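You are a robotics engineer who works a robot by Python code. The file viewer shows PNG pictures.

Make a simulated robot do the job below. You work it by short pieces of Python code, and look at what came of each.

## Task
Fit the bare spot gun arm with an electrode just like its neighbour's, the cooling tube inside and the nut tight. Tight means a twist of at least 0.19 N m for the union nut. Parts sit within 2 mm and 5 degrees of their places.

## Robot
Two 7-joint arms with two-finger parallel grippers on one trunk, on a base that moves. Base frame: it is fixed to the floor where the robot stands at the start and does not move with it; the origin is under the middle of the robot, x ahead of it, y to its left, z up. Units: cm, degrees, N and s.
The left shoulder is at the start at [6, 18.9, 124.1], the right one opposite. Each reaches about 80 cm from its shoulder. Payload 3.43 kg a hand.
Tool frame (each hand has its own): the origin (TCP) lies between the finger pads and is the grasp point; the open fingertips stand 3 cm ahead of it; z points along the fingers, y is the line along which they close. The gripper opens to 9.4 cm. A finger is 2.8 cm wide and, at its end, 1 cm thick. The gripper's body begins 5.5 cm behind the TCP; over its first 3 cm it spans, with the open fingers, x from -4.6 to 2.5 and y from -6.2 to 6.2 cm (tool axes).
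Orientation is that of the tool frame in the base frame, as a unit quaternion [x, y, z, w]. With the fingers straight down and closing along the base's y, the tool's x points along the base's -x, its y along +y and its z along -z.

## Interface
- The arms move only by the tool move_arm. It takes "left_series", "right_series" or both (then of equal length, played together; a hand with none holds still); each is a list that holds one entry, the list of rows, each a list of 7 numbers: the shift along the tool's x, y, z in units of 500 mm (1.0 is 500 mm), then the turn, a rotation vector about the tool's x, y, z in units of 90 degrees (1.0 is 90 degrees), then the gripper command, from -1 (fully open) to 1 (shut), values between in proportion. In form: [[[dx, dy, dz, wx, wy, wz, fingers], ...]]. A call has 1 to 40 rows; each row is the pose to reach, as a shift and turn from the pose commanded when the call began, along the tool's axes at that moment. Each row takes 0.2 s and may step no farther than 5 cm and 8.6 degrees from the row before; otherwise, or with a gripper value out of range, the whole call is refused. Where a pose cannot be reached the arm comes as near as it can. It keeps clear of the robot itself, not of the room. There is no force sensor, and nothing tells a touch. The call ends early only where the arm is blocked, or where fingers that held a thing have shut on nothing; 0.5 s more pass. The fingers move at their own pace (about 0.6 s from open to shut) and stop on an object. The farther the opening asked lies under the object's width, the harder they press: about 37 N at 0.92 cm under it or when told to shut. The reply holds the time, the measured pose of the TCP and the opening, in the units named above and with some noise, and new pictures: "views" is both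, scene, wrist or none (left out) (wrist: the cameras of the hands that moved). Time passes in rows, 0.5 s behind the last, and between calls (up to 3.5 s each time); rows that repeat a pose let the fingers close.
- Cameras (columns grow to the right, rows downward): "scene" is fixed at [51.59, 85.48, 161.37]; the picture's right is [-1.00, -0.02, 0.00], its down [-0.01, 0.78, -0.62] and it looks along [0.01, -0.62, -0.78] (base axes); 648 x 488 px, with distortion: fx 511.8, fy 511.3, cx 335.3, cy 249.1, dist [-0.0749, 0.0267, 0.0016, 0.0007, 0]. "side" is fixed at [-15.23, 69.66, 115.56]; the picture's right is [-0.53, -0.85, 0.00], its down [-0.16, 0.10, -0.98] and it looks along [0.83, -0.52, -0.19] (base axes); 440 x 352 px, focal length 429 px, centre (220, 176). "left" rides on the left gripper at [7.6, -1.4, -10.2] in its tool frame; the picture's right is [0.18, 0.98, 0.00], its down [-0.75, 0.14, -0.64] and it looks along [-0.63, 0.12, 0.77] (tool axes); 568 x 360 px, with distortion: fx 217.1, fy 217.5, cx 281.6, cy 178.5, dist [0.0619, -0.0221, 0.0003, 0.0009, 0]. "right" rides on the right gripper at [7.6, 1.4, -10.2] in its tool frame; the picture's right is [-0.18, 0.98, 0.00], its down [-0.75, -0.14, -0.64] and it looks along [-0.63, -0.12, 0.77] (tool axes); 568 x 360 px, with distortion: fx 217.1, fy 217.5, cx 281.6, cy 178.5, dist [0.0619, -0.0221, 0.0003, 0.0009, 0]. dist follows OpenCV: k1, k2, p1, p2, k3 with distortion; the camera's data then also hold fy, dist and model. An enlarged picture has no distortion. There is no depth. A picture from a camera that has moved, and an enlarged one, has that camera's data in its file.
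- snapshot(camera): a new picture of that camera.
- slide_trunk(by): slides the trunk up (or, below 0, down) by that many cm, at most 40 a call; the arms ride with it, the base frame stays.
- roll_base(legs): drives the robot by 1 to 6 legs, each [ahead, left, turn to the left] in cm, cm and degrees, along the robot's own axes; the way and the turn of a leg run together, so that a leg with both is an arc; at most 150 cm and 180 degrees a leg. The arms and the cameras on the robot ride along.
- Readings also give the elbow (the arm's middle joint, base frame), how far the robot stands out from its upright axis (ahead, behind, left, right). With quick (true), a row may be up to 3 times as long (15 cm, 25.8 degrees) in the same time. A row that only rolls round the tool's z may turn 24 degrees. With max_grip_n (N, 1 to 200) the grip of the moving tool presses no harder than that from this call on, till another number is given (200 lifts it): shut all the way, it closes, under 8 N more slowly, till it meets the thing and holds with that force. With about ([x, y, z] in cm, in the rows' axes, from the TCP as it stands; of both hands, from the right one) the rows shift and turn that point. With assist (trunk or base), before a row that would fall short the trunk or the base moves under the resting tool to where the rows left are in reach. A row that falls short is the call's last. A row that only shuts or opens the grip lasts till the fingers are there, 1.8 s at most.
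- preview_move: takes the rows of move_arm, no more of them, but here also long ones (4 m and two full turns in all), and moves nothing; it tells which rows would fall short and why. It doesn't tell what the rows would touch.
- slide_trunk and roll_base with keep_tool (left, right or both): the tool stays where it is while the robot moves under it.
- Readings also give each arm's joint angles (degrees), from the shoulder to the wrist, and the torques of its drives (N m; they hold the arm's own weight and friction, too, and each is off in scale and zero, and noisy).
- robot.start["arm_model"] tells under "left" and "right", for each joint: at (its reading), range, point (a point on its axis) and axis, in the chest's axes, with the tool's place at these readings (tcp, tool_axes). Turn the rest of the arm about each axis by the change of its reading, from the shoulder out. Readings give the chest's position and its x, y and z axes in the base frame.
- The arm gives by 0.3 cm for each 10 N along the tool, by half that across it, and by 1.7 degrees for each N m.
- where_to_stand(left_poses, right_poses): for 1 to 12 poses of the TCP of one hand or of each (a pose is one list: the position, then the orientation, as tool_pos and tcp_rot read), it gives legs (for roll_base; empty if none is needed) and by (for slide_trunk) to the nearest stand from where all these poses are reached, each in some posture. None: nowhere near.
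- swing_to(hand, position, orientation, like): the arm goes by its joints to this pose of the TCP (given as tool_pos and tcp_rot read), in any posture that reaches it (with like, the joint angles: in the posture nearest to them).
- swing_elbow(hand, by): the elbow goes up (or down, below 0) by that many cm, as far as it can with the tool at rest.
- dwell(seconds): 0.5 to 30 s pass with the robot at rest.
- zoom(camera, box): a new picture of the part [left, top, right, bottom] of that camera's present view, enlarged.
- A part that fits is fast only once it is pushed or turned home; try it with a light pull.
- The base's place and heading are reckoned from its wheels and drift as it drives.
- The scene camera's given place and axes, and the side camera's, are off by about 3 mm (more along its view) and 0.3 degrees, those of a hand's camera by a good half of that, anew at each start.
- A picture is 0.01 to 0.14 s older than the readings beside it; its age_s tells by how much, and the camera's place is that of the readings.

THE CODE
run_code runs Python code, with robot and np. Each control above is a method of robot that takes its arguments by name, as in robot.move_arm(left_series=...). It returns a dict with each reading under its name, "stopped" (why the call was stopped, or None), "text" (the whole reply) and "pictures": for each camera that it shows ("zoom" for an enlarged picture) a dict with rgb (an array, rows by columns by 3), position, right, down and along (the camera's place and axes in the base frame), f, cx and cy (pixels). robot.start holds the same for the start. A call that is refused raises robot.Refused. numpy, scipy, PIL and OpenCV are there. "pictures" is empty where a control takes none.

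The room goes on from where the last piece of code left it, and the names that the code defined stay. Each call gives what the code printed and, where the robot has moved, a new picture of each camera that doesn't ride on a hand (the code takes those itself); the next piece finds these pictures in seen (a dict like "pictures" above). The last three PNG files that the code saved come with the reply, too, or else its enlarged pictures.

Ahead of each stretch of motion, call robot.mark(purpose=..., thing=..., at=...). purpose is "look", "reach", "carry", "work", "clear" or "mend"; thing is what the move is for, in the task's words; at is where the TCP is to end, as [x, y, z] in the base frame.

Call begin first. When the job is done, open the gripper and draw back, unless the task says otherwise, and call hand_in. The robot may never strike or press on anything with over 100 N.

Request:
begin()

```text
The code runs in /workdir/runs/start0.
t: 0.0
left_tool_pos: [33.51, 39.75, 120.24]
left_tcp_rot: [0.0, 1.0, -0.001, 0.0]
left_opening: 9.43
left_joint angles: [37.2, 11.9, 2.5, 112.2, 0.0, 53.4, -37.2]
left_joint torques: [0.03, -9.45, -7.58, -4.36, 0.03, -0.02, -0.01]
left_elbow: [14.4, 25.11, 154.29]
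right_tool_pos: [35.04, 1.08, 118.07]
right_tcp_rot: [0.0, 1.0, -0.001, 0.0]
right_opening: 9.41
right_joint angles: [-34.6, 10.5, 11.2, 107.7, 0.0, 50.5, 34.6]
right_joint torques: [-0.5, -11.42, -6.69, -4.84, 0.03, -0.04, -0.06]
right_elbow: [16.17, -11.91, 153.29]
trunk travel left (down, up): [-81.3, 17.7]
robot x, y, heading: [-0.19, -0.12, -0.1]
stands out: [40.4, 23.0, 46.0, 27.9]
chest position: [0.16, 0.25, 124.04]
chest axes: [[1.0, 0.0, -0.0009], [0.0, 1.0, -0.001], [0.0009, 0.001, 1.0]]
at 0 s; pictures: scene, side
```

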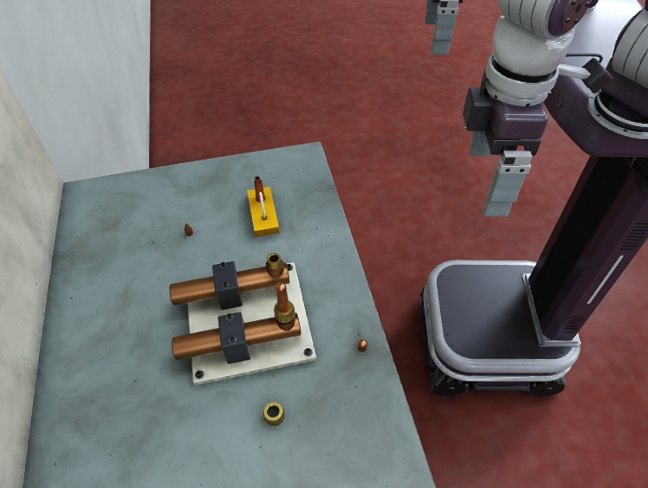

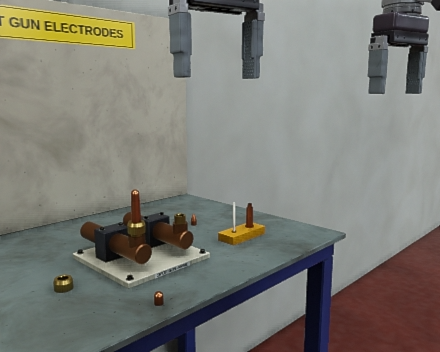

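```python
import numpy as np, cv2
from PIL import Image
print(robot.start.keys())
print(robot.start['arm_model'])
def zs(cam, box, name):
    r = robot.zoom(camera=cam, box=box)
    p = r['pictures']['zoom']
    Image.fromarray(p['rgb']).save(name)
    print(name, p['rgb'].shape, {k:v for k,v in p.items() if k!='rgb'})
    return p
z1=zs('scene',[230,230,330,340],'a.png')
z2=zs('side',[110,180,210,270],'b.png')
z3=zs('side',[180,190,280,260],'c.png')
```

```text
dict_keys(['stopped', 'text', 't', 'left_tool_pos', 'left_tcp_rot', 'left_opening', 'left_joint angles', 'left_joint torques', 'left_elbow', 'right_tool_pos', 'right_tcp_rot', 'right_opening', 'right_joint angles', 'right_joint torques', 'right_elbow', 'trunk travel left (down, up)', 'robot x, y, heading', 'stands out', 'chest position', 'chest axes', 'pictures', 'arm_model'])
{'left': {'at': [37.18, 11.88, 2.54, 112.18, -0.01, 53.39, -37.18], 'range': [[-129.0, 129.0], [-18.0, 155.0], [-26.0, 95.0], [2.0, 147.0], [-164.0, 164.0], [-115.0, 55.0], [-172.0, 172.0]], 'point': [[5.89, 18.76, -9.93], [5.88, 18.75, 0.07], [8.47, 20.71, 15.61], [14.29, 25.12, 30.13], [21.47, 30.57, 27.76], [33.25, 39.5, 16.82], [33.25, 39.51, 9.82]], 'axis': [[-0.0009, -0.001, 1.0], [-0.6043, 0.7967, 0.0003], [-0.6043, 0.7967, 0.0003], [-0.6043, 0.7967, 0.0003], [-0.6402, -0.4858, 0.5951], [-0.6043, 0.7968, 0.0003], [-0.001, -0.0012, 1.0]], 'slides': [False, False, False, False, False, False, False], 'tcp': [33.27, 39.53, -3.68], 'tool_axes': [[-1.0, 0.0, -0.001], [0.0, 1.0, 0.0012], [0.001, 0.0012, -1.0]]}, 'right': {'at': [-34.56, 10.53, 11.24, 107.74, 0.0, 50.49, 34.56], 'range': [[-129.0, 129.0], [-18.0, 155.0], [-26.0, 95.0], [2.0, 147.0], [-164.0, 164.0], [-115.0, 55.0], [-172.0, 172.0]], 'point': [[5.89, -19.0, -9.97], [5.88, -19.01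, 0.03], [8.26, -17.38, 15.64], [15.75, -12.23, 29.11], [23.07, -7.19, 26.29], [34.76, 0.87, 14.61], [34.77, 0.88, 7.61]], 'axis': [[0.0009, 0.001, -1.0], [-0.5672, 0.8236, 0.0003], [-0.5672, 0.8236, 0.0003], [-0.5672, 0.8236, 0.0003], [0.6359, 0.4383, -0.6352], [-0.5673, 0.8235, 0.0003], [0.0009, 0.001, -1.0]], 'slides': [False, False, False, False, False, False, False], 'tcp': [34.78, 0.89, -5.89], 'tool_axes': [[-1.0, 0.0, -0.0009], [0.0, 1.0, 0.001], [0.0009, 0.001, -1.0]]}}
a.png (488, 648, 3) {'position': array([ 51.59,  85.48, 161.37]), 'right': array([-0.9999, -0.0171,  0.    ]), 'down': array([-0.0133,  0.781 , -0.6243]), 'along': array([ 0.0107, -0.6242, -0.7812]), 'f': 2255.6, 'cx': 568.8, 'cy': 84.6, 'age_s': 0.105}
b.png (352, 440, 3) {'position': array([-15.23,  69.66, 115.56]), 'right': array([-0.5288, -0.8487,  0.    ]), 'down': array([-0.164 ,  0.1022, -0.9812]), 'along': array([ 0.8327, -0.5189, -0.1932]), 'f': 1676.1, 'cx': 454.7, 'cy': -15.6, 'age_s': 0.099}
c.png (352, 440, 3) {'position': array([-15.23,  69.66, 115.56]), 'right': array([-0.5288, -0.8487,  0.    ]), 'down': array([-0.164 ,  0.1022, -0.9812]), 'along': array([ 0.8327, -0.5189, -0.1932]), 'f': 1885.6, 'cx': 176.0, 'cy': -39.6, 'age_s': 0.099}
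at 0 s; pictures: a.png, b.png, c.png
```

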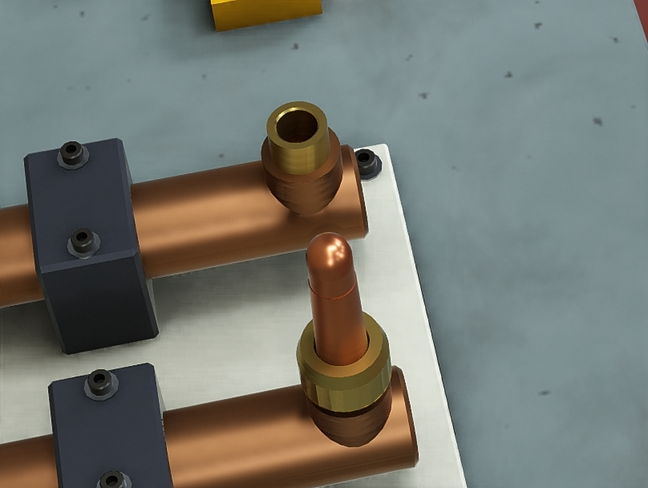

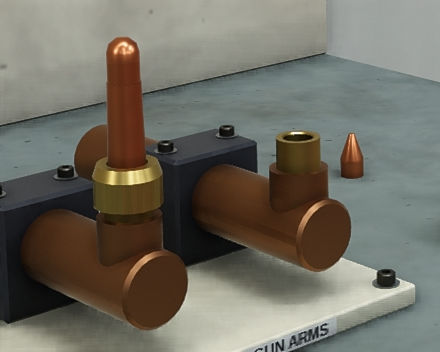

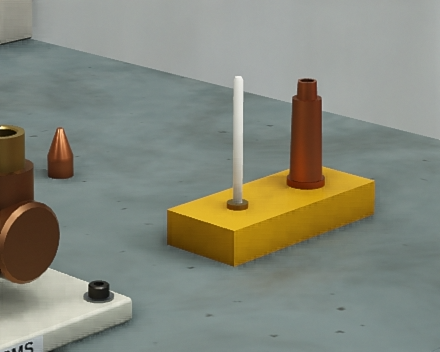

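```python
z4=zs('scene',[225,170,305,240],'a.png')
z5=zs('scene',[245,390,305,435],'b.png')
z6=zs('scene',[335,325,390,365],'c.png')
```

```text
a.png (488, 648, 3) {'position': array([ 51.59,  85.48, 161.37]), 'right': array([-0.9999, -0.0171,  0.    ]), 'down': array([-0.0133,  0.781 , -0.6243]), 'along': array([ 0.0107, -0.6242, -0.7812]), 'f': 3537.7, 'cx': 812.4, 'cy': 550.6, 'age_s': 0.105}
b.png (488, 648, 3) {'position': array([ 51.59,  85.48, 161.37]), 'right': array([-0.9999, -0.0171,  0.    ]), 'down': array([-0.0133,  0.781 , -0.6243]), 'along': array([ 0.0107, -0.6242, -0.7812]), 'f': 5393.0, 'cx': 965.5, 'cy': -1493.1, 'age_s': 0.105}
c.png (488, 648, 3) {'position': array([ 51.59,  85.48, 161.37]), 'right': array([-0.9999, -0.0171,  0.    ]), 'down': array([-0.0133,  0.781 , -0.6243]), 'along': array([ 0.0107, -0.6242, -0.7812]), 'f': 6004.5, 'cx': 4.0, 'cy': -884.9, 'age_s': 0.105}
at 0 s; pictures: a.png, b.png, c.png
```

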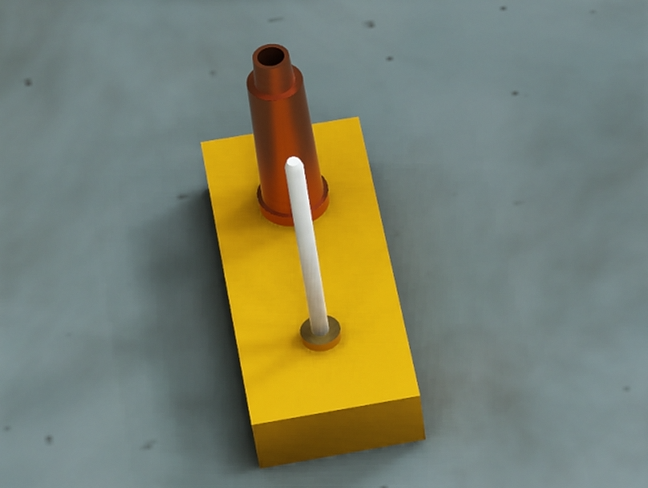

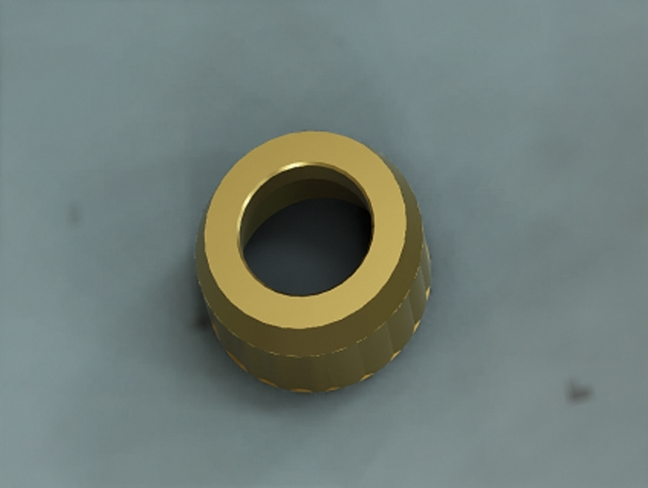

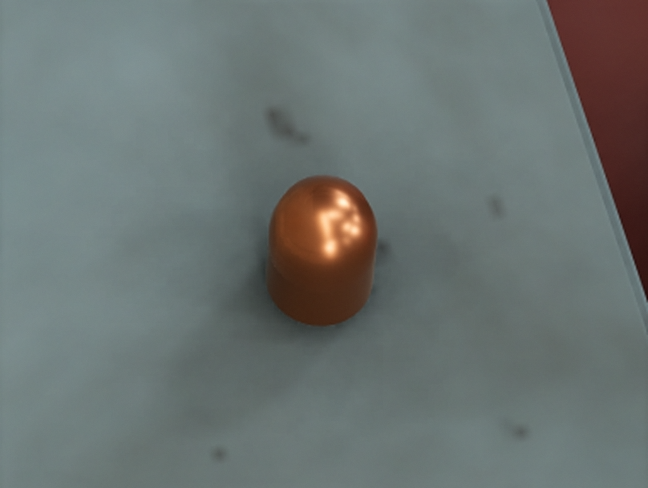

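```python
z7=zs('side',[35,260,95,305],'a.png')
z8=zs('side',[130,275,190,320],'b.png')
z9=zs('side',[0,0,200,160],'c.png')
```

```text
a.png (352, 440, 3) {'position': array([-15.23,  69.66, 115.56]), 'right': array([-0.5288, -0.8487,  0.    ]), 'down': array([-0.164 ,  0.1022, -0.9812]), 'along': array([ 0.8327, -0.5189, -0.1932]), 'f': 3142.7, 'cx': 1356.7, 'cy': -605.0, 'age_s': 0.099}
b.png (352, 440, 3) {'position': array([-15.23,  69.66, 115.56]), 'right': array([-0.5288, -0.8487,  0.    ]), 'down': array([-0.164 ,  0.1022, -0.9812]), 'along': array([ 0.8327, -0.5189, -0.1932]), 'f': 3142.7, 'cx': 660.0, 'cy': -715.0, 'age_s': 0.099}
c.png (352, 440, 3) {'position': array([-15.23,  69.66, 115.56]), 'right': array([-0.5288, -0.8487,  0.    ]), 'down': array([-0.164 ,  0.1022, -0.9812]), 'along': array([ 0.8327, -0.5189, -0.1932]), 'f': 942.8, 'cx': 484.0, 'cy': 387.2, 'age_s': 0.099}
at 0 s; pictures: a.png, b.png, c.png
```

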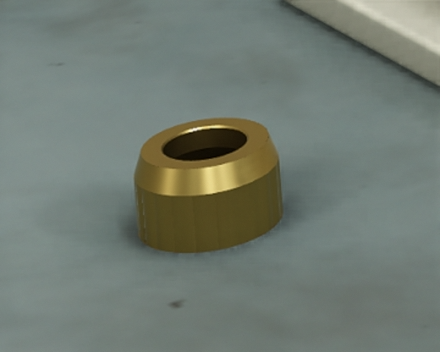

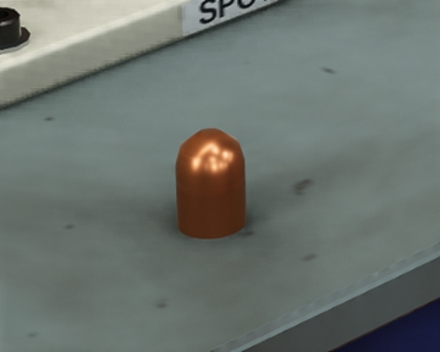

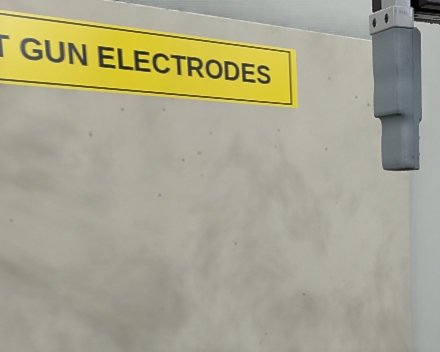

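```python
def ray(p,u,v):
    if 'dist' in p and p.get('dist') is not None and np.any(np.array(p['dist'])!=0):
        K=np.array([[p['f'],0,p['cx']],[0,p.get('fy',p['f']),p['cy']],[0,0,1]])
        x,y=cv2.undistortPoints(np.array([[[u,v]]],float),K,np.array(p['dist'],float))[0,0]
    else:
        x=(u-p['cx'])/p['f']; y=(v-p['cy'])/p['f']
    d=np.array(p['right'])*x+np.array(p['down'])*y+np.array(p['along'])
    return np.array(p['position'],float), d/np.linalg.norm(d)
def tri(*obs):
    A=np.zeros((3,3));b=np.zeros(3);rs=[]
    for p,u,v in obs:
        o,d=ray(p,u,v);M=np.eye(3)-np.outer(d,d);A+=M;b+=M@o;rs.append((o,M))
    X=np.linalg.solve(A,b)
    return X.round(2),[round(float(np.linalg.norm(M@(X-o))),2) for o,M in rs]
def onz(p,u,v,z):
    o,d=ray(p,u,v);return o+d*(z-o[2])/d[2]
def proj(p,X):
    X=np.atleast_2d(np.array(X,float))-np.array(p['position'])
    c=np.stack([X@np.array(p['right']),X@np.array(p['down']),X@np.array(p['along'])],1)
    if 'dist' in p and p.get('dist') is not None:
        K=np.array([[p['f'],0,p['cx']],[0,p.get('fy',p['f']),p['cy']],[0,0,1]])
        return cv2.projectPoints(c,np.zeros(3),np.zeros(3),K,np.array(p['dist'],float))[0][:,0]
    return np.stack([p['cx']+p['f']*c[:,0]/c[:,2],p['cy']+p['f']*c[:,1]/c[:,2]],1)
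print('socket top',tri((z1,297,123),(z2,298,136)))
print('neigh tip',tri((z1,328,243),(z2,122,38)))
print('neigh nut top',tri((z1,342,344),(z2,127,168)))
print('tube top',tri((z4,294,161),(z3,238.5,77)))
print('tube collar',tri((z4,320.5,329),(z3,237.5,203)))
print('shank top',tri((z4,271,55),(z3,307,81)))
print('shank flange',tri((z4,293,194),(z3,306,178)))
print('nut top',tri((z5,305,229),(z7,204,143)))
print('cap tip',tri((z6,324,205),(z8,210,130)))
print('cap base',tri((z6,319,284),(z8,211,225)))
print('block corners',tri((z4,251,424),(z3,167,210)),tri((z4,420,396),(z3,234,230)),tri((z4,359,117),(z3,375,180)),tri((z4,425,438),(z3,235,265)))
print('plate screw',tri((z1,366,158),(z2,386,273)))
z10=zs('scene',[250,245,305,286],'a.png')
z11=zs('side',[160,205,205,241],'b.png')
z12=zs('side',[215,196,275,244],'c.png')
```

```text
socket top (array([63.39, 30.63, 90.01]), [0.02, 0.02])
neigh tip (array([60.64, 41.41, 97.29]), [0.01, 0.01])
neigh nut top (array([60.68, 41.38, 90.71]), [0.02, 0.02])
tube top (array([67.61, 14.02, 89.43]), [0.0, 0.0])
tube collar (array([67.65, 13.99, 82.24]), [0.02, 0.02])
shank top (array([69.08,  8.31, 88.1 ]), [0.03, 0.03])
shank flange (array([69.07,  8.35, 82.31]), [0.03, 0.03])
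nut top (array([62.  , 55.35, 82.18]), [0.03, 0.03])
cap tip (array([47.61, 42.77, 82.33]), [0.0, 0.0])
cap base (array([47.59, 42.82, 79.97]), [0.0, 0.0])
block corners (array([69.36, 17.53, 81.97]), [0.0, 0.0]) (array([64.44, 16.39, 82.04]), [0.02, 0.02]) (array([67.41,  4.63, 82.02]), [0.02, 0.02]) (array([64.47, 16.31, 80.05]), [0.03, 0.03])
plate screw (array([61.52, 26.3 , 81.92]), [0.02, 0.02])
a.png (488, 648, 3) {'position': array([ 51.59,  85.48, 161.37]), 'right': array([-0.9999, -0.0171,  0.    ]), 'down': array([-0.0133,  0.781 , -0.6243]), 'along': array([ 0.0107, -0.6242, -0.7812]), 'f': 6004.5, 'cx': 1003.0, 'cy': 51.3, 'age_s': 0.105}
b.png (352, 440, 3) {'position': array([-15.23,  69.66, 115.56]), 'right': array([-0.5288, -0.8487,  0.    ]), 'down': array([-0.164 ,  0.1022, -0.9812]), 'along': array([ 0.8327, -0.5189, -0.1932]), 'f': 4190.3, 'cx': 586.7, 'cy': -283.6, 'age_s': 0.099}
c.png (352, 440, 3) {'position': array([-15.23,  69.66, 115.56]), 'right': array([-0.5288, -0.8487,  0.    ]), 'down': array([-0.164 ,  0.1022, -0.9812]), 'along': array([ 0.8327, -0.5189, -0.1932]), 'f': 3142.7, 'cx': 36.7, 'cy': -146.7, 'age_s': 0.099}
at 0 s; pictures: a.png, b.png, c.png
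```

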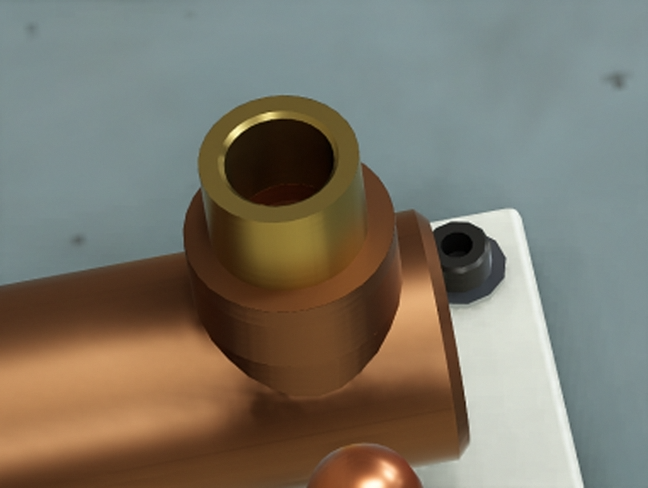

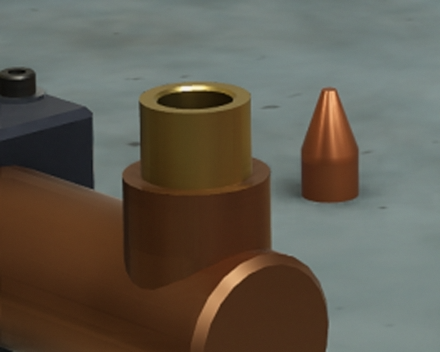

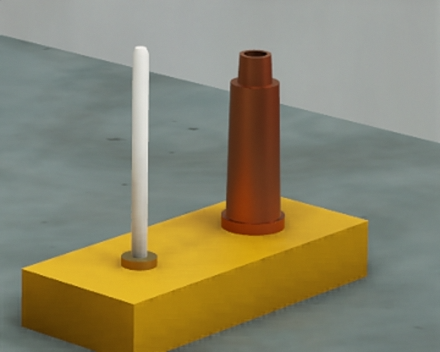

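```python
sc=robot.start['pictures']['scene']; sd=robot.start['pictures']['side']
print({k:v for k,v in sc.items() if k!='rgb'})
for uv in [(321,142),(436,487),(63,183),(25,487)]: print(onz(sc,*uv,80).round(1))
for z in [15,20,25,30,35]:
    print(z,[onz(sc,*uv,z).round(1) for uv in [(480,261),(500,372),(427,310),(578,345)]])
print('leg',tri((sc,321,142),(sd,346,234)))
Q=[0,1,0,0]
poses=[[67.6,14,88.4]+Q,[69.1,8.3,86.5]+Q,[69.1,8.3,100]+Q,[63.4,30.6,106]+Q,[63.4,30.6,91.5]+Q,[62,55.35,83]+Q,[62,55.35,100]+Q,[47.6,42.8,83]+Q,[47.6,42.8,100]+Q]
r=robot.where_to_stand(left_poses=poses); print(r['text'])
r=robot.snapshot(camera='left'); p=r['pictures']['left']; Image.fromarray(p['rgb']).save('a.png'); print({k:v for k,v in p.items() if k!='rgb'}); print(r['text'])
zs('side',[150,0,280,100],'b.png');zs('scene',[440,60,580,230],'c.png');
```

```text
{'position': array([ 51.59,  85.48, 161.37]), 'right': array([-0.9999, -0.0171,  0.    ]), 'down': array([-0.0133,  0.781 , -0.6243]), 'along': array([ 0.0107, -0.6242, -0.7812]), 'f': 511.8, 'cx': 335.3, 'cy': 249.1, 'fy': 511.3, 'dist': array([-0.0749,  0.0267,  0.0016,  0.0007,  0.    ]), 'model': 'radial', 'age_s': 0.105}
[ 56.8 -13.2  80. ]
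[36.8 65.9 80. ]
[116.5   1.8  80. ]
[99.2 67.6 80. ]
15 [array([  1.2, -26.9,  15. ]), array([ 1.8, 16.4, 15. ]), array([22.4, -5.9, 15. ]), array([-25.5,   6.8,  15. ])]
20 [array([  2.9, -23.1,  20. ]), array([ 3.5, 18.7, 20. ]), array([23.4, -2.7, 20. ]), array([-22.9,   9.5,  20. ])]
25 [array([  4.7, -19.2,  25. ]), array([ 5.2, 21.1, 25. ]), array([24.4,  0.4, 25. ]), array([-20.2,  12.2,  25. ])]
30 [array([  6.4, -15.4,  30. ]), array([ 6.9, 23.5, 30. ]), array([25.4,  3.5, 30. ]), array([-17.6,  14.9,  30. ])]
35 [array([  8.1, -11.5,  35. ]), array([ 8.6, 25.8, 35. ]), array([26.4,  6.6, 35. ]), array([-15. ,  17.6,  35. ])]
leg (array([ 56.83, -13.42,  79.73]), [0.07, 0.07])
legs: [[22.5, 7.5, 0.0], [0.0, 0.0, -15.0]]
by: 0.0
{'position': array([ 25.79,  38.46, 130.28]), 'right': array([-0.1842,  0.9829, -0.0021]), 'down': array([0.754 , 0.1426, 0.6413]), 'along': array([ 0.6307,  0.1165, -0.7673]), 'f': 217.1, 'cx': 281.6, 'cy': 178.5, 'fy': 217.5, 'dist': array([ 0.0619, -0.0221,  0.0003,  0.0009,  0.    ]), 'model': 'radial', 'age_s': 0.094}
taken
b.png (352, 440, 3) {'position': array([-15.23,  69.66, 115.56]), 'right': array([-0.5288, -0.8487,  0.    ]), 'down': array([-0.164 ,  0.1022, -0.9812]), 'along': array([ 0.8327, -0.5189, -0.1932]), 'f': 1450.5, 'cx': 236.9, 'cy': 595.7, 'age_s': 0.099}
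c.png (488, 648, 3) {'position': array([ 51.59,  85.48, 161.37]), 'right': array([-0.9999, -0.0171,  0.    ]), 'down': array([-0.0133,  0.781 , -0.6243]), 'along': array([ 0.0107, -0.6242, -0.7812]), 'f': 1423.2, 'cx': -170.9, 'cy': 541.0, 'age_s': 0.105}
at 0 s; pictures: scene, side, a.png, b.png, c.png
```

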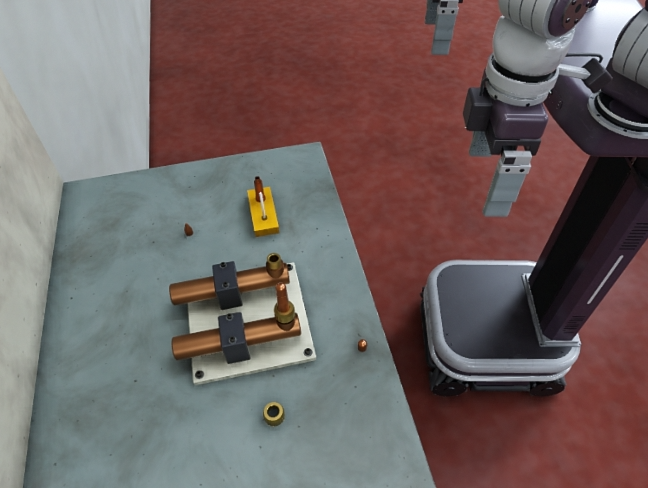

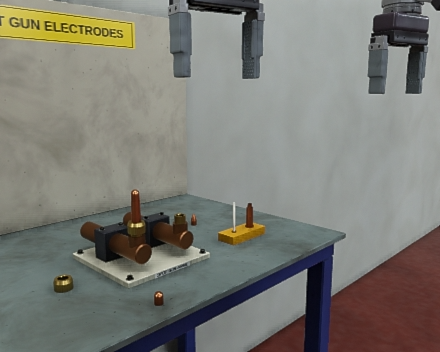

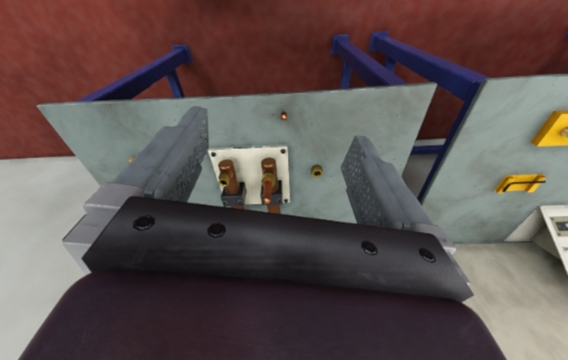

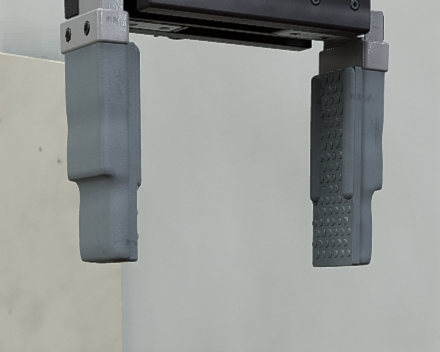

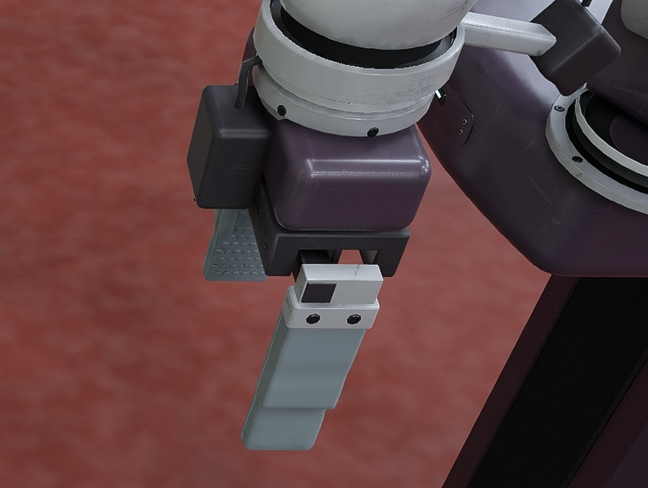

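```python
from scipy.spatial.transform import Rotation as Rot, Slerp
robot.mark(purpose='reach',thing='cooling tube',at=[62.5,33.3,120.2])
r=robot.roll_base(legs=[[14.6,12.0,-22]])
print(r['text'])
last=r
ps=[]
for i in range(8):
    s=robot.snapshot(camera='left'); p=s['pictures']['left']; ps.append(np.r_[p['position'],p['along'],p['right']])
print(s.keys()); print(np.array(ps))
Image.fromarray(p['rgb']).save('a.png')
```

```text
t: 2.1
left_tool_pos: [62.18, 33.88, 120.16]
left_tcp_rot: [0.184, 0.983, -0.001, -0.001]
left_opening: 9.43
left_joint angles: [37.2, 11.9, 2.5, 112.2, 0.0, 53.5, -37.2]
left_joint torques: [0.19, -9.58, -7.6, -4.41, 0.04, -0.06, -0.01]
left_elbow: [39.05, 26.98, 154.25]
right_tool_pos: [49.7, -2.76, 118.07]
right_tcp_rot: [0.184, 0.983, -0.001, -0.001]
right_opening: 9.41
right_joint angles: [-34.6, 10.5, 11.2, 107.7, 0.0, 50.6, 34.6]
right_joint torques: [-0.37, -11.75, -6.54, -4.51, 0.04, -0.11, -0.04]
right_elbow: [26.94, -8.21, 153.0]
trunk travel left (down, up): [-81.3, 17.7]
robot x, y, heading: [17.11, 9.24, -21.1]
stands out: [40.4, 25.8, 46.0, 27.9]
chest position: [16.67, 8.9, 124.02]
chest axes: [[0.9325, -0.3612, -0.0012], [0.3612, 0.9325, -0.0012], [0.0016, 0.0007, 1.0]]
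dict_keys(['stopped', 'text', 'taken', 'pictures'])
[[ 5.4650e+01  3.5260e+01  1.3029e+02  6.3030e-01 -1.1840e-01 -7.6730e-01
   1.8270e-01  9.8310e-01 -1.5000e-03]
 [ 5.4650e+01  3.5260e+01  1.3029e+02  6.3030e-01 -1.1840e-01 -7.6730e-01
   1.8270e-01  9.8310e-01 -1.5000e-03]
 [ 5.4650e+01  3.5260e+01  1.3029e+02  6.3030e-01 -1.1840e-01 -7.6730e-01
   1.8270e-01  9.8310e-01 -1.5000e-03]
 [ 5.4650e+01  3.5260e+01  1.3029e+02  6.3030e-01 -1.1840e-01 -7.6730e-01
   1.8270e-01  9.8310e-01 -1.5000e-03]
 [ 5.4650e+01  3.5260e+01  1.3029e+02  6.3030e-01 -1.1840e-01 -7.6730e-01
   1.8270e-01  9.8310e-01 -1.5000e-03]
 [ 5.4650e+01  3.5260e+01  1.3029e+02  6.3030e-01 -1.1840e-01 -7.6730e-01
   1.8270e-01  9.8310e-01 -1.5000e-03]
 [ 5.4650e+01  3.5260e+01  1.3029e+02  6.3030e-01 -1.1840e-01 -7.6730e-01
   1.8270e-01  9.8310e-01 -1.5000e-03]
 [ 5.4650e+01  3.5260e+01  1.3029e+02  6.3030e-01 -1.1840e-01 -7.6730e-01
   1.8270e-01  9.8310e-01 -1.5000e-03]]
at 2 s; pictures: scene, side, a.png
```

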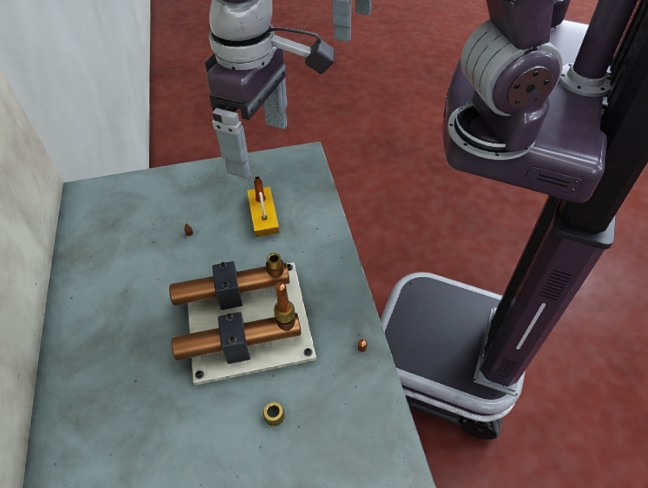

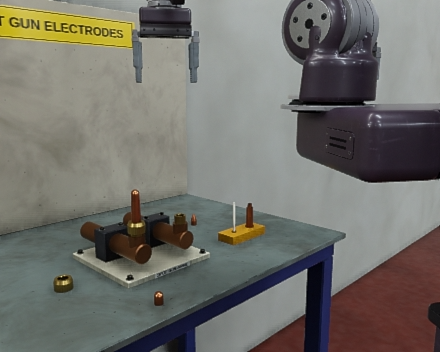

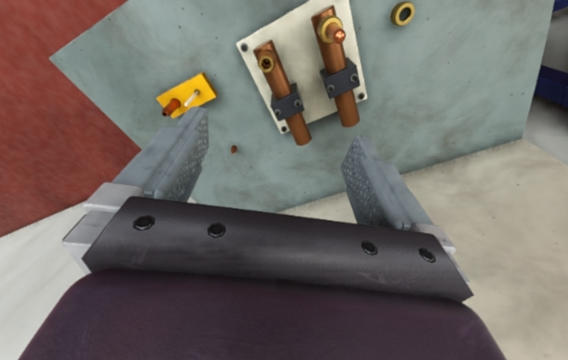

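```python
def zq(cam, box, name=None):
    p = robot.zoom(camera=cam, box=[float(b) for b in box])['pictures']['zoom']
    if name: Image.fromarray(p['rgb']).save(name)
    return p
def cam(c): return robot.snapshot(camera=c)['pictures'][c]
def zat(c,X,mag=6,name=None):
    p=cam(c); H,W=p['rgb'].shape[:2]; u,v=proj(p,X)[0]
    w,h=W/mag,H/mag
    l=min(max(u-w/2,0),W-w); t=min(max(v-h/2,0),H-h)
    return zq(c,[l,t,l+w,t+h],name)
h1=zat('left',[63.39,30.63,90],9,'a.png')
h2=zat('left',[68.3,11,84],6,'b.png')
h3=zat('left',[62,55.35,82.18],8,'c.png')
print(onz(h1,284,180,90))
```

```text
[63.4346166  30.62298346 90.        ]
at 2 s; pictures: a.png, b.png, c.png
```

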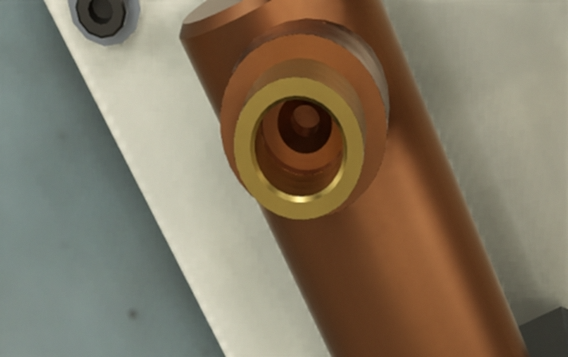

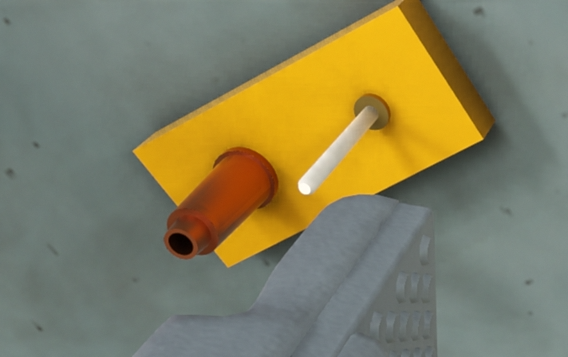

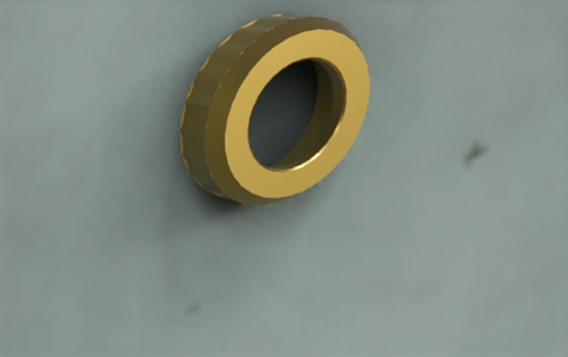

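```python
print('socket',onz(h1,298.5,148,90.0),[63.39,30.63])
print('tube top',onz(h2,305,187,89.43),[67.61,14.02])
print('collar',onz(h2,371,112.5,82.25),[67.65,13.99])
print('shank top',onz(h2,181,244,88.1),[69.08,8.31])
print('nut',onz(h3,297,114,82.18),[62,55.35])
h1b=zat('left',onz(h1,300,140,90.0),16)
im=h1b['rgb'].astype(float)/255
Image.fromarray((im**0.6*255).astype(np.uint8)).resize((1136,720),Image.BICUBIC).save('a.png')
print(h1b['f'],h1b['cx'],h1b['cy'])
f1=zq('left',[160,95,255,155],'b.png'); f2=zq('left',[310,120,405,180],'c.png')
```

```text
socket [62.95279574 31.01389939 90.        ] [63.39, 30.63]
tube top [67.10283731 14.45778968 89.43      ] [67.61, 14.02]
collar [67.17013851 14.3995167  82.25      ] [67.65, 13.99]
shank top [68.57651666  8.75074109 88.1       ] [69.08, 8.31]
nut [61.67308504 55.56065317 82.18      ] [62, 55.35]
3502.8 529.0 2006.4
at 2 s; pictures: a.png, b.png, c.png
```

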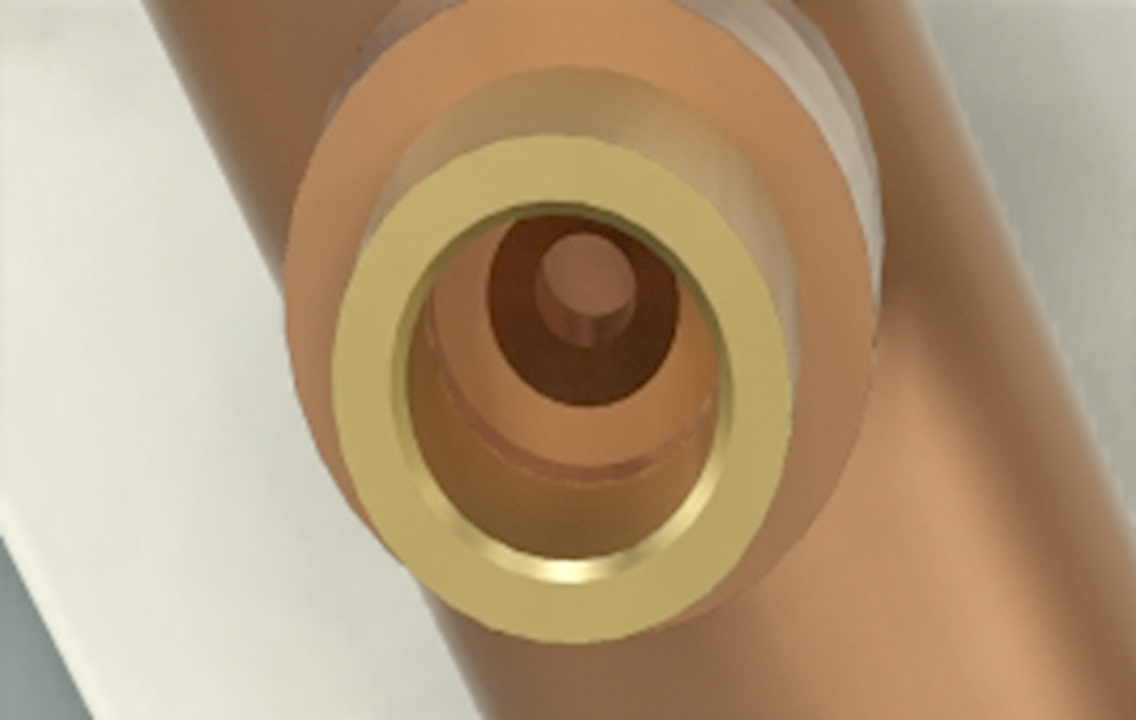

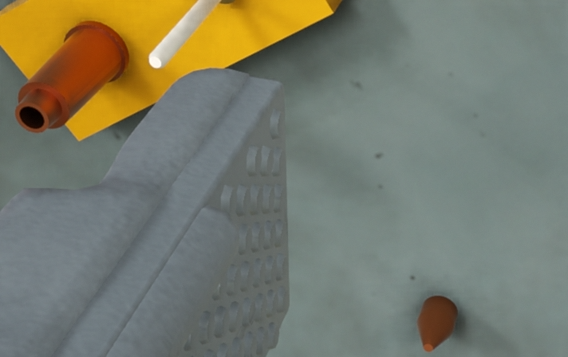

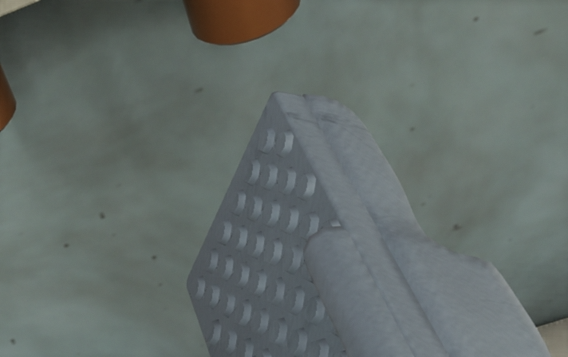

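```python
Pc=np.array(last['left_tool_pos'],float); Rc=Rot.from_quat(last['left_tcp_rot']); Gc=-1.0
LOG=[]
def Ryaw(a): return Rot.from_euler('z',a,degrees=True)*Rot.from_quat([0,1,0,0])
def G(w): return float(np.clip(1-2*w/9.4,-1,1))
def rows_of(poses):
    return [[*map(float,Rc.inv().apply(np.array(P)-Pc)/50),*map(float,(Rc.inv()*R).as_rotvec(degrees=True)/90),float(g)] for P,R,g in poses]
def report(r):
    P=np.array(r['left_tool_pos']);R=Rot.from_quat(r['left_tcp_rot'])
    print('t',r['t'],'stop',r['stopped'],'cmd',Pc.round(2),'meas',P,'d',(P-Pc).round(2),'drot',(R*Rc.inv()).as_rotvec(degrees=True).round(2),'open',r['left_opening'])
    print('   q',r['left_joint angles'],'tau',r['left_joint torques'],'chest',r.get('chest position'))
def play(poses,**kw):
    global Pc,Rc,Gc,last
    r=robot.move_arm(left_series=[rows_of(poses)],**kw)
    Pc,Rc,Gc=np.array(poses[-1][0],float),poses[-1][1],poses[-1][2]
    last=r; LOG.append((Pc.copy(),Rc,r)); report(r)
    if r['stopped']: print(r['text'])
    return r
def path(pts,R=None,g=None,step=3.5,nmin=2,rad=3.0,dang=7.0):
    # eased path through pts, corners rounded
    R=Rc if R is None else R; g=Gc if g is None else g
    W=[Pc]+[np.array(p,float) for p in pts]; D=[W[0]]
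    for i in range(1,len(W)-1):
        a,b,c=W[i-1],W[i],W[i+1]
        ra=min(rad,np.linalg.norm(b-a)/2); rb=min(rad,np.linalg.norm(c-b)/2)
        p0=b+(a-b)/np.linalg.norm(a-b)*ra; p2=b+(c-b)/np.linalg.norm(c-b)*rb
        for t in np.linspace(0,1,12): D.append((1-t)**2*p0+2*t*(1-t)*b+t*t*p2)
    D.append(W[-1]); D=np.array(D); s=np.r_[0,np.cumsum(np.linalg.norm(np.diff(D,axis=0),axis=1))]
    dR=(R*Rc.inv()).as_rotvec(degrees=True)
    n=int(max(nmin,np.ceil(s[-1]*1.57/step),np.ceil(np.linalg.norm(dR)*1.57/dang)))
    out=[]
    for k in range(1,n+1):
        e=(1-np.cos(np.pi*k/n))/2
        P=np.array([np.interp(e*s[-1],s,D[:,j]) for j in range(3)]) if s[-1]>1e-9 else W[-1]
        out.append((P,Rot.from_rotvec(dR*e,degrees=True)*Rc,Gc+(g-Gc)*min(1,e*1.3)))
    return out
ps=path([[67.14,14.43,103],[67.14,14.43,93.5]],Ryaw(0),G(3.0),step=4.5,rad=5)
print(len(ps),robot.preview_move(left_series=[rows_of(ps)])['text'])
robot.mark(purpose='reach',thing='cooling tube',at=[67.14,14.43,88.8])
r=play(ps)
a1=zat('left',[67.14,14.43,87],3,'a.png')
a2=zat('scene',[67.62,14.0,87],6,'b.png')
a3=zat('side',[67.62,14.0,88],6,'c.png')
```

```text
13 every row is in reach
t 5.6 stop None cmd [67.14 14.43 93.5 ] meas [67.04 14.51 93.49] d [-0.1   0.08 -0.01] drot [ 0.11  0.11 -0.11] open 3.01
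   q [6.5, 46.7, 17.9, 96.8, -0.4, 18.7, 15.0] tau [-0.01, -14.87, -8.15, -2.23, 0.02, -0.02, 0.03] chest [16.74, 8.85, 124.12]
at 6 s; pictures: scene, side, a.png, b.png, c.png
```

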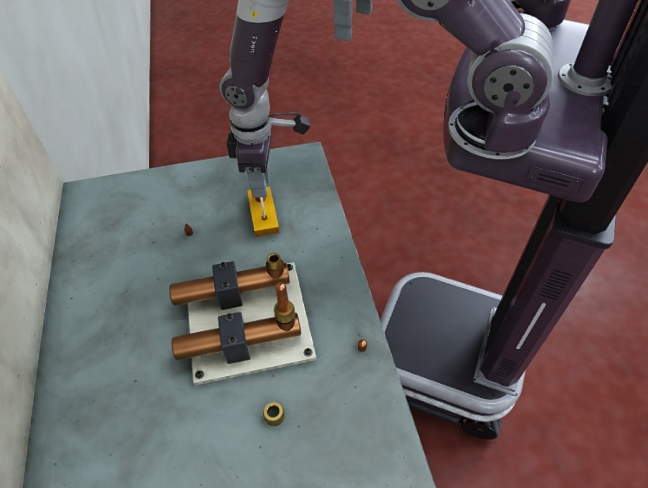

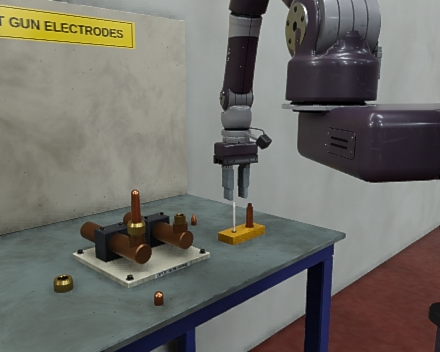

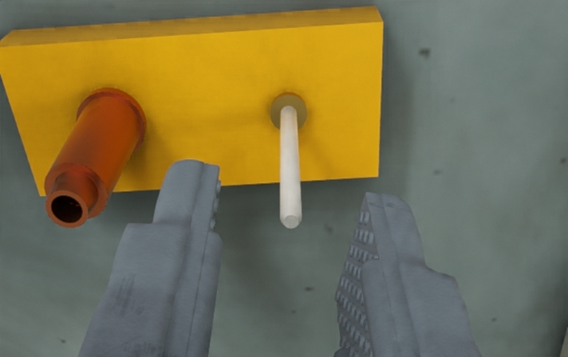

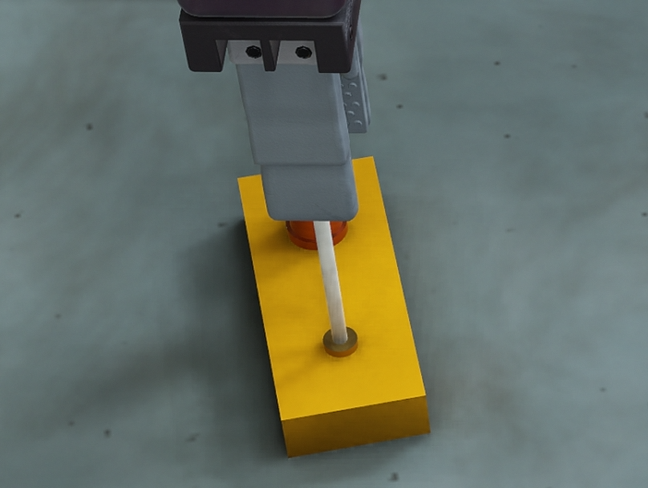

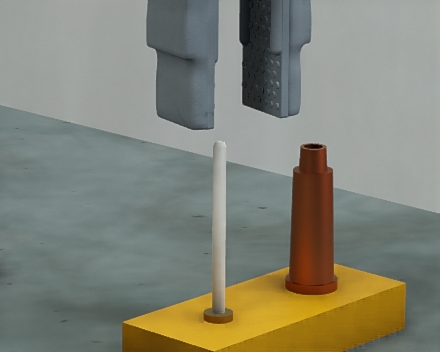

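```python
def meas(r=None):
    r=r or last; return np.array(r['left_tool_pos'],float),Rot.from_quat(r['left_tcp_rot'])
def ony(p,u,v,y):
    o,d=ray(p,u,v);return o+d*(y-o[1])/d[1]
Pm,Rm=meas()
print('tube top',tri((a1,290.5,221),(h2,305,187)),onz(a1,290.5,221,89.43))
print('collar',tri((a1,288.5,112),(h2,371,112.5)),onz(a1,288.5,112,82.25))
print('shank',tri((a1,67,208),(h2,181,244)),onz(a1,67,208,88.1))
print('tips',onz(a1,220,167,Pm[2]-3)-Pm,onz(a1,365,193,Pm[2]-3)-Pm)
print('cam in tool',Rm.inv().apply(a1['position']-Pm))
# fixed cameras
print('finger outer near corner',tri((a2,356,219),(a3,191,129)))
for uv in [(157,117),(191,129),(214,127),(243,105),(279,118),(300,115)]: print(onz(a3,*uv,90.5).round(2))
for uv in [(268,219),(357,219)]: print(onz(a2,*uv,90.5).round(2))
b1=zat('left',Pm+[0,0,-3],6,'a.png')
b3=zat('side',[67.6,14,90.5],12,'b.png')
```

```text
tube top (array([67.04, 14.55, 89.6 ]), [0.01, 0.01]) [67.11252156 14.57380206 89.43      ]
collar (array([67.04, 14.54, 82.54]), [0.05, 0.05]) [67.08977243 14.57307148 82.25      ]
shank (array([68.46,  8.92, 88.3 ]), [0.06, 0.06]) [68.51679442  8.90876975 88.1       ]
tips [-1.49208783 -1.7681653  -3.        ] [-1.4684058   1.41147959 -3.        ]
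cam in tool [  7.63719287  -1.54496936 -10.13783778]
finger outer near corner (array([65.97, 16.43, 90.67]), [0.05, 0.05])
[68.76 16.27 90.5 ]
[66.43 16.17 90.5 ]
[66.22 15.23 90.5 ]
[68.59 12.23 90.5 ]
[66.05 12.23 90.5 ]
[66.01 11.23 90.5 ]
[68.86 16.24 90.5 ]
[65.96 16.19 90.5 ]
at 6 s; pictures: a.png, b.png
```

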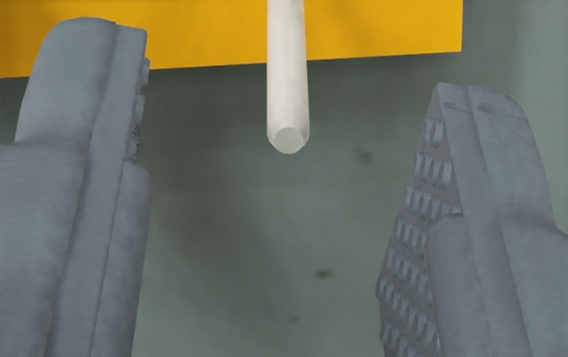

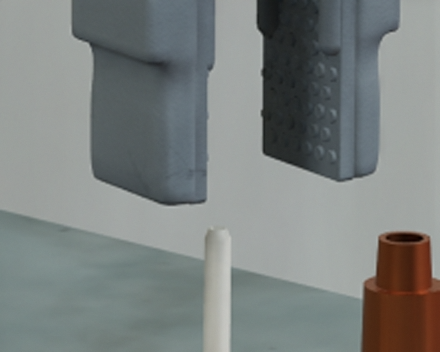

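```python
robot.mark(purpose='reach',thing='cooling tube',at=[67.32,14.66,88.8])
r=play(path([[67.32,14.66,88.8]],g=G(1.5),step=2.0))
a1=zat('left',Pc+[0,0,-3],4,'a.png')
a2=zat('scene',[67.62,14.0,85],6,'b.png')
a3=zat('side',[67.62,14.0,86],8,'c.png')
print(a1['position'],a1['position']-Pc,a1['right'],a1['along'])
```

```text
t 6.8 stop None cmd [67.32 14.66 88.8 ] meas [67.28 14.66 88.91] d [-0.04  0.    0.11] drot [0.11 0.   0.  ] open 1.52
   q [6.8, 53.7, 19.5, 92.1, -0.7, 14.6, 14.9] tau [-0.16, -15.52, -8.08, -1.67, 0.02, -0.04, 0.04] chest [16.75, 8.85, 124.12]
[59.48 13.22 99.02] [-7.84 -1.44 10.22] [-0.1841  0.9829  0.0019] [ 0.6324  0.1199 -0.7654]
at 7 s; pictures: scene, side, a.png, b.png, c.png
```

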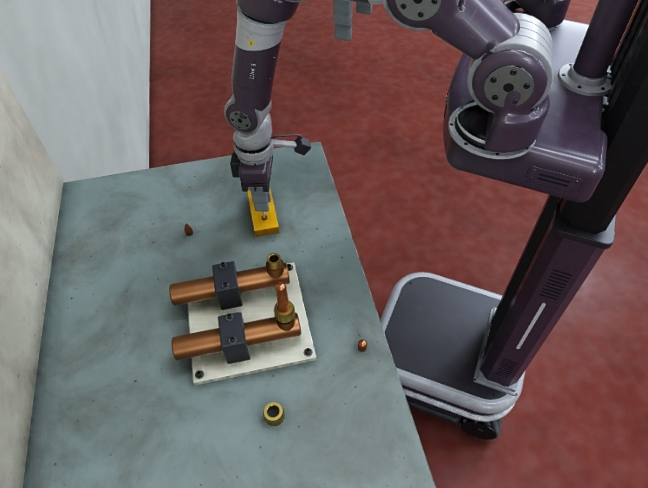

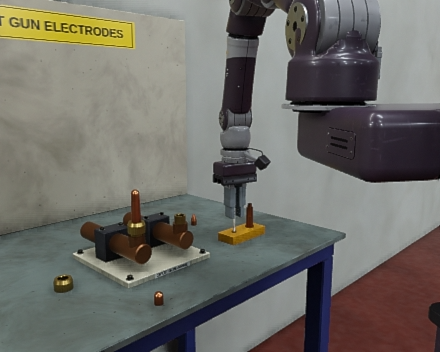

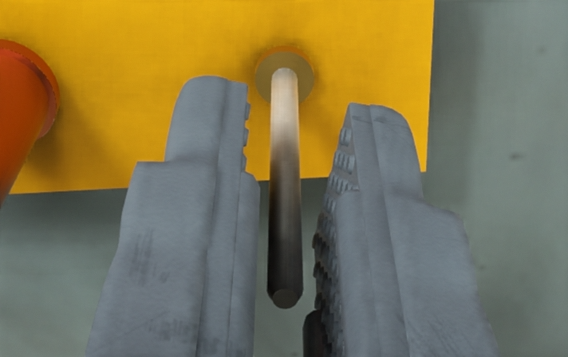

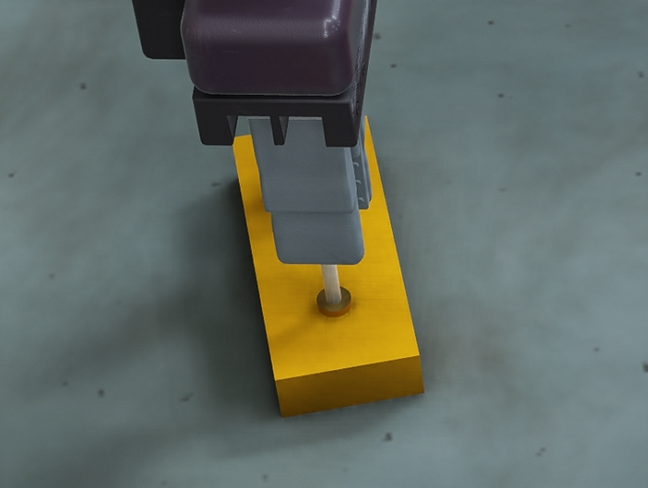

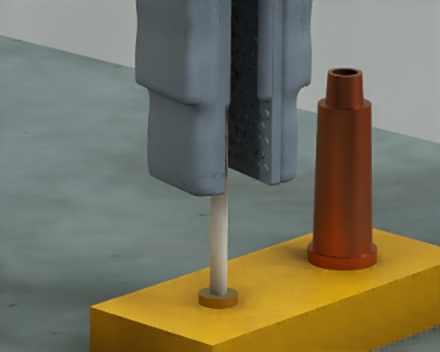

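```python
# hand camera in the tool frame, tied to the commanded pose
def tocmd(p,P=None,R=None):
    P=Pc if P is None else P; R=Rc if R is None else R
    q=dict(p); q['position']=P+R.apply(CP)
    for k,v in zip(['right','down','along'],CA): q[k]=R.apply(v)
    return q
Rm=meas()[1]
CA=[Rm.inv().apply(a1[k]) for k in ['right','down','along']]; print(CA)
CP=np.array([7.65,-1.37,-10.15])
q=tocmd(a1)
print('tips',onz(q,247.5,84,Pc[2]-3)-Pc,onz(q,349,103,Pc[2]-3)-Pc)
print('top',onz(q,284.5,298,89.4)-Pc,'collar',onz(q,284.5,79,82.25)-Pc)
for uv in [(276,263),(364,263)]: print(onz(a2,*uv,85.87).round(2))
```

```text
[array([1.84100000e-01, 9.82901834e-01, 6.58018342e-05]), array([-0.7525    ,  0.14098692, -0.64331931]), array([-0.6324    ,  0.11836896,  0.76563827])]
tips [-1.45779086 -0.86376325 -3.        ] [-1.43542844  0.82356364 -3.        ]
top [-0.06115058  0.0116322   0.6       ] collar [-3.3111849e-02 -1.0965272e-03 -6.5500000e+00]
[69.04 15.69 85.87]
[66.06 15.64 85.87]
at 7 s; pictures: none, as the robot has not moved
```

```python
r=play([(Pc,Rc,1.0)],max_grip_n=30)
g1=zat('left',Pc+[0,0,-3],4,'g1.png'); q=tocmd(g1)
robot.mark(purpose='carry',thing='cooling tube',at=[63.15,31.25,94.8])
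ps=path([[67.32,14.66,100.5],[63.15,31.25,100.5],[63.15,31.25,99.2]],step=3.0,rad=4)
print(len(ps),robot.preview_move(left_series=[rows_of(ps)])['text'])
if r['left_opening']>0.1:
    r=play(ps)
a1=zat('left',Pc+[0,0,-6],4,'a.png')
a2=zat('scene',[63.39,30.63,91.5],10,'b.png')
a3=zat('side',[63.39,30.63,92.5],8,'c.png')
```

```text
t 7.5 stop None cmd [67.32 14.66 88.8 ] meas [67.28 14.64 88.9 ] d [-0.04 -0.02  0.1 ] drot [0.11 0.11 0.  ] open 0.44
   q [6.8, 53.8, 19.4, 91.9, -0.5, 14.9, 14.8] tau [-0.52, -14.61, -8.29, -2.33, 0.08, 0.09, 0.02] chest [16.74, 8.86, 124.12]
15 every row is in reach
t 10.7 stop None cmd [63.15 31.25 99.2 ] meas [62.97 31.33 99.24] d [-0.18  0.08  0.04] drot [0.11 0.11 0.  ] open 0.44
   q [32.8, 31.4, 20.9, 109.7, -0.4, 18.0, -11.3] tau [-0.2, -12.94, -7.5, -1.97, 0.04, -0.05, 0.04] chest [16.85, 8.92, 124.08]
at 11 s; pictures: scene, side, a.png, b.png, c.png
```

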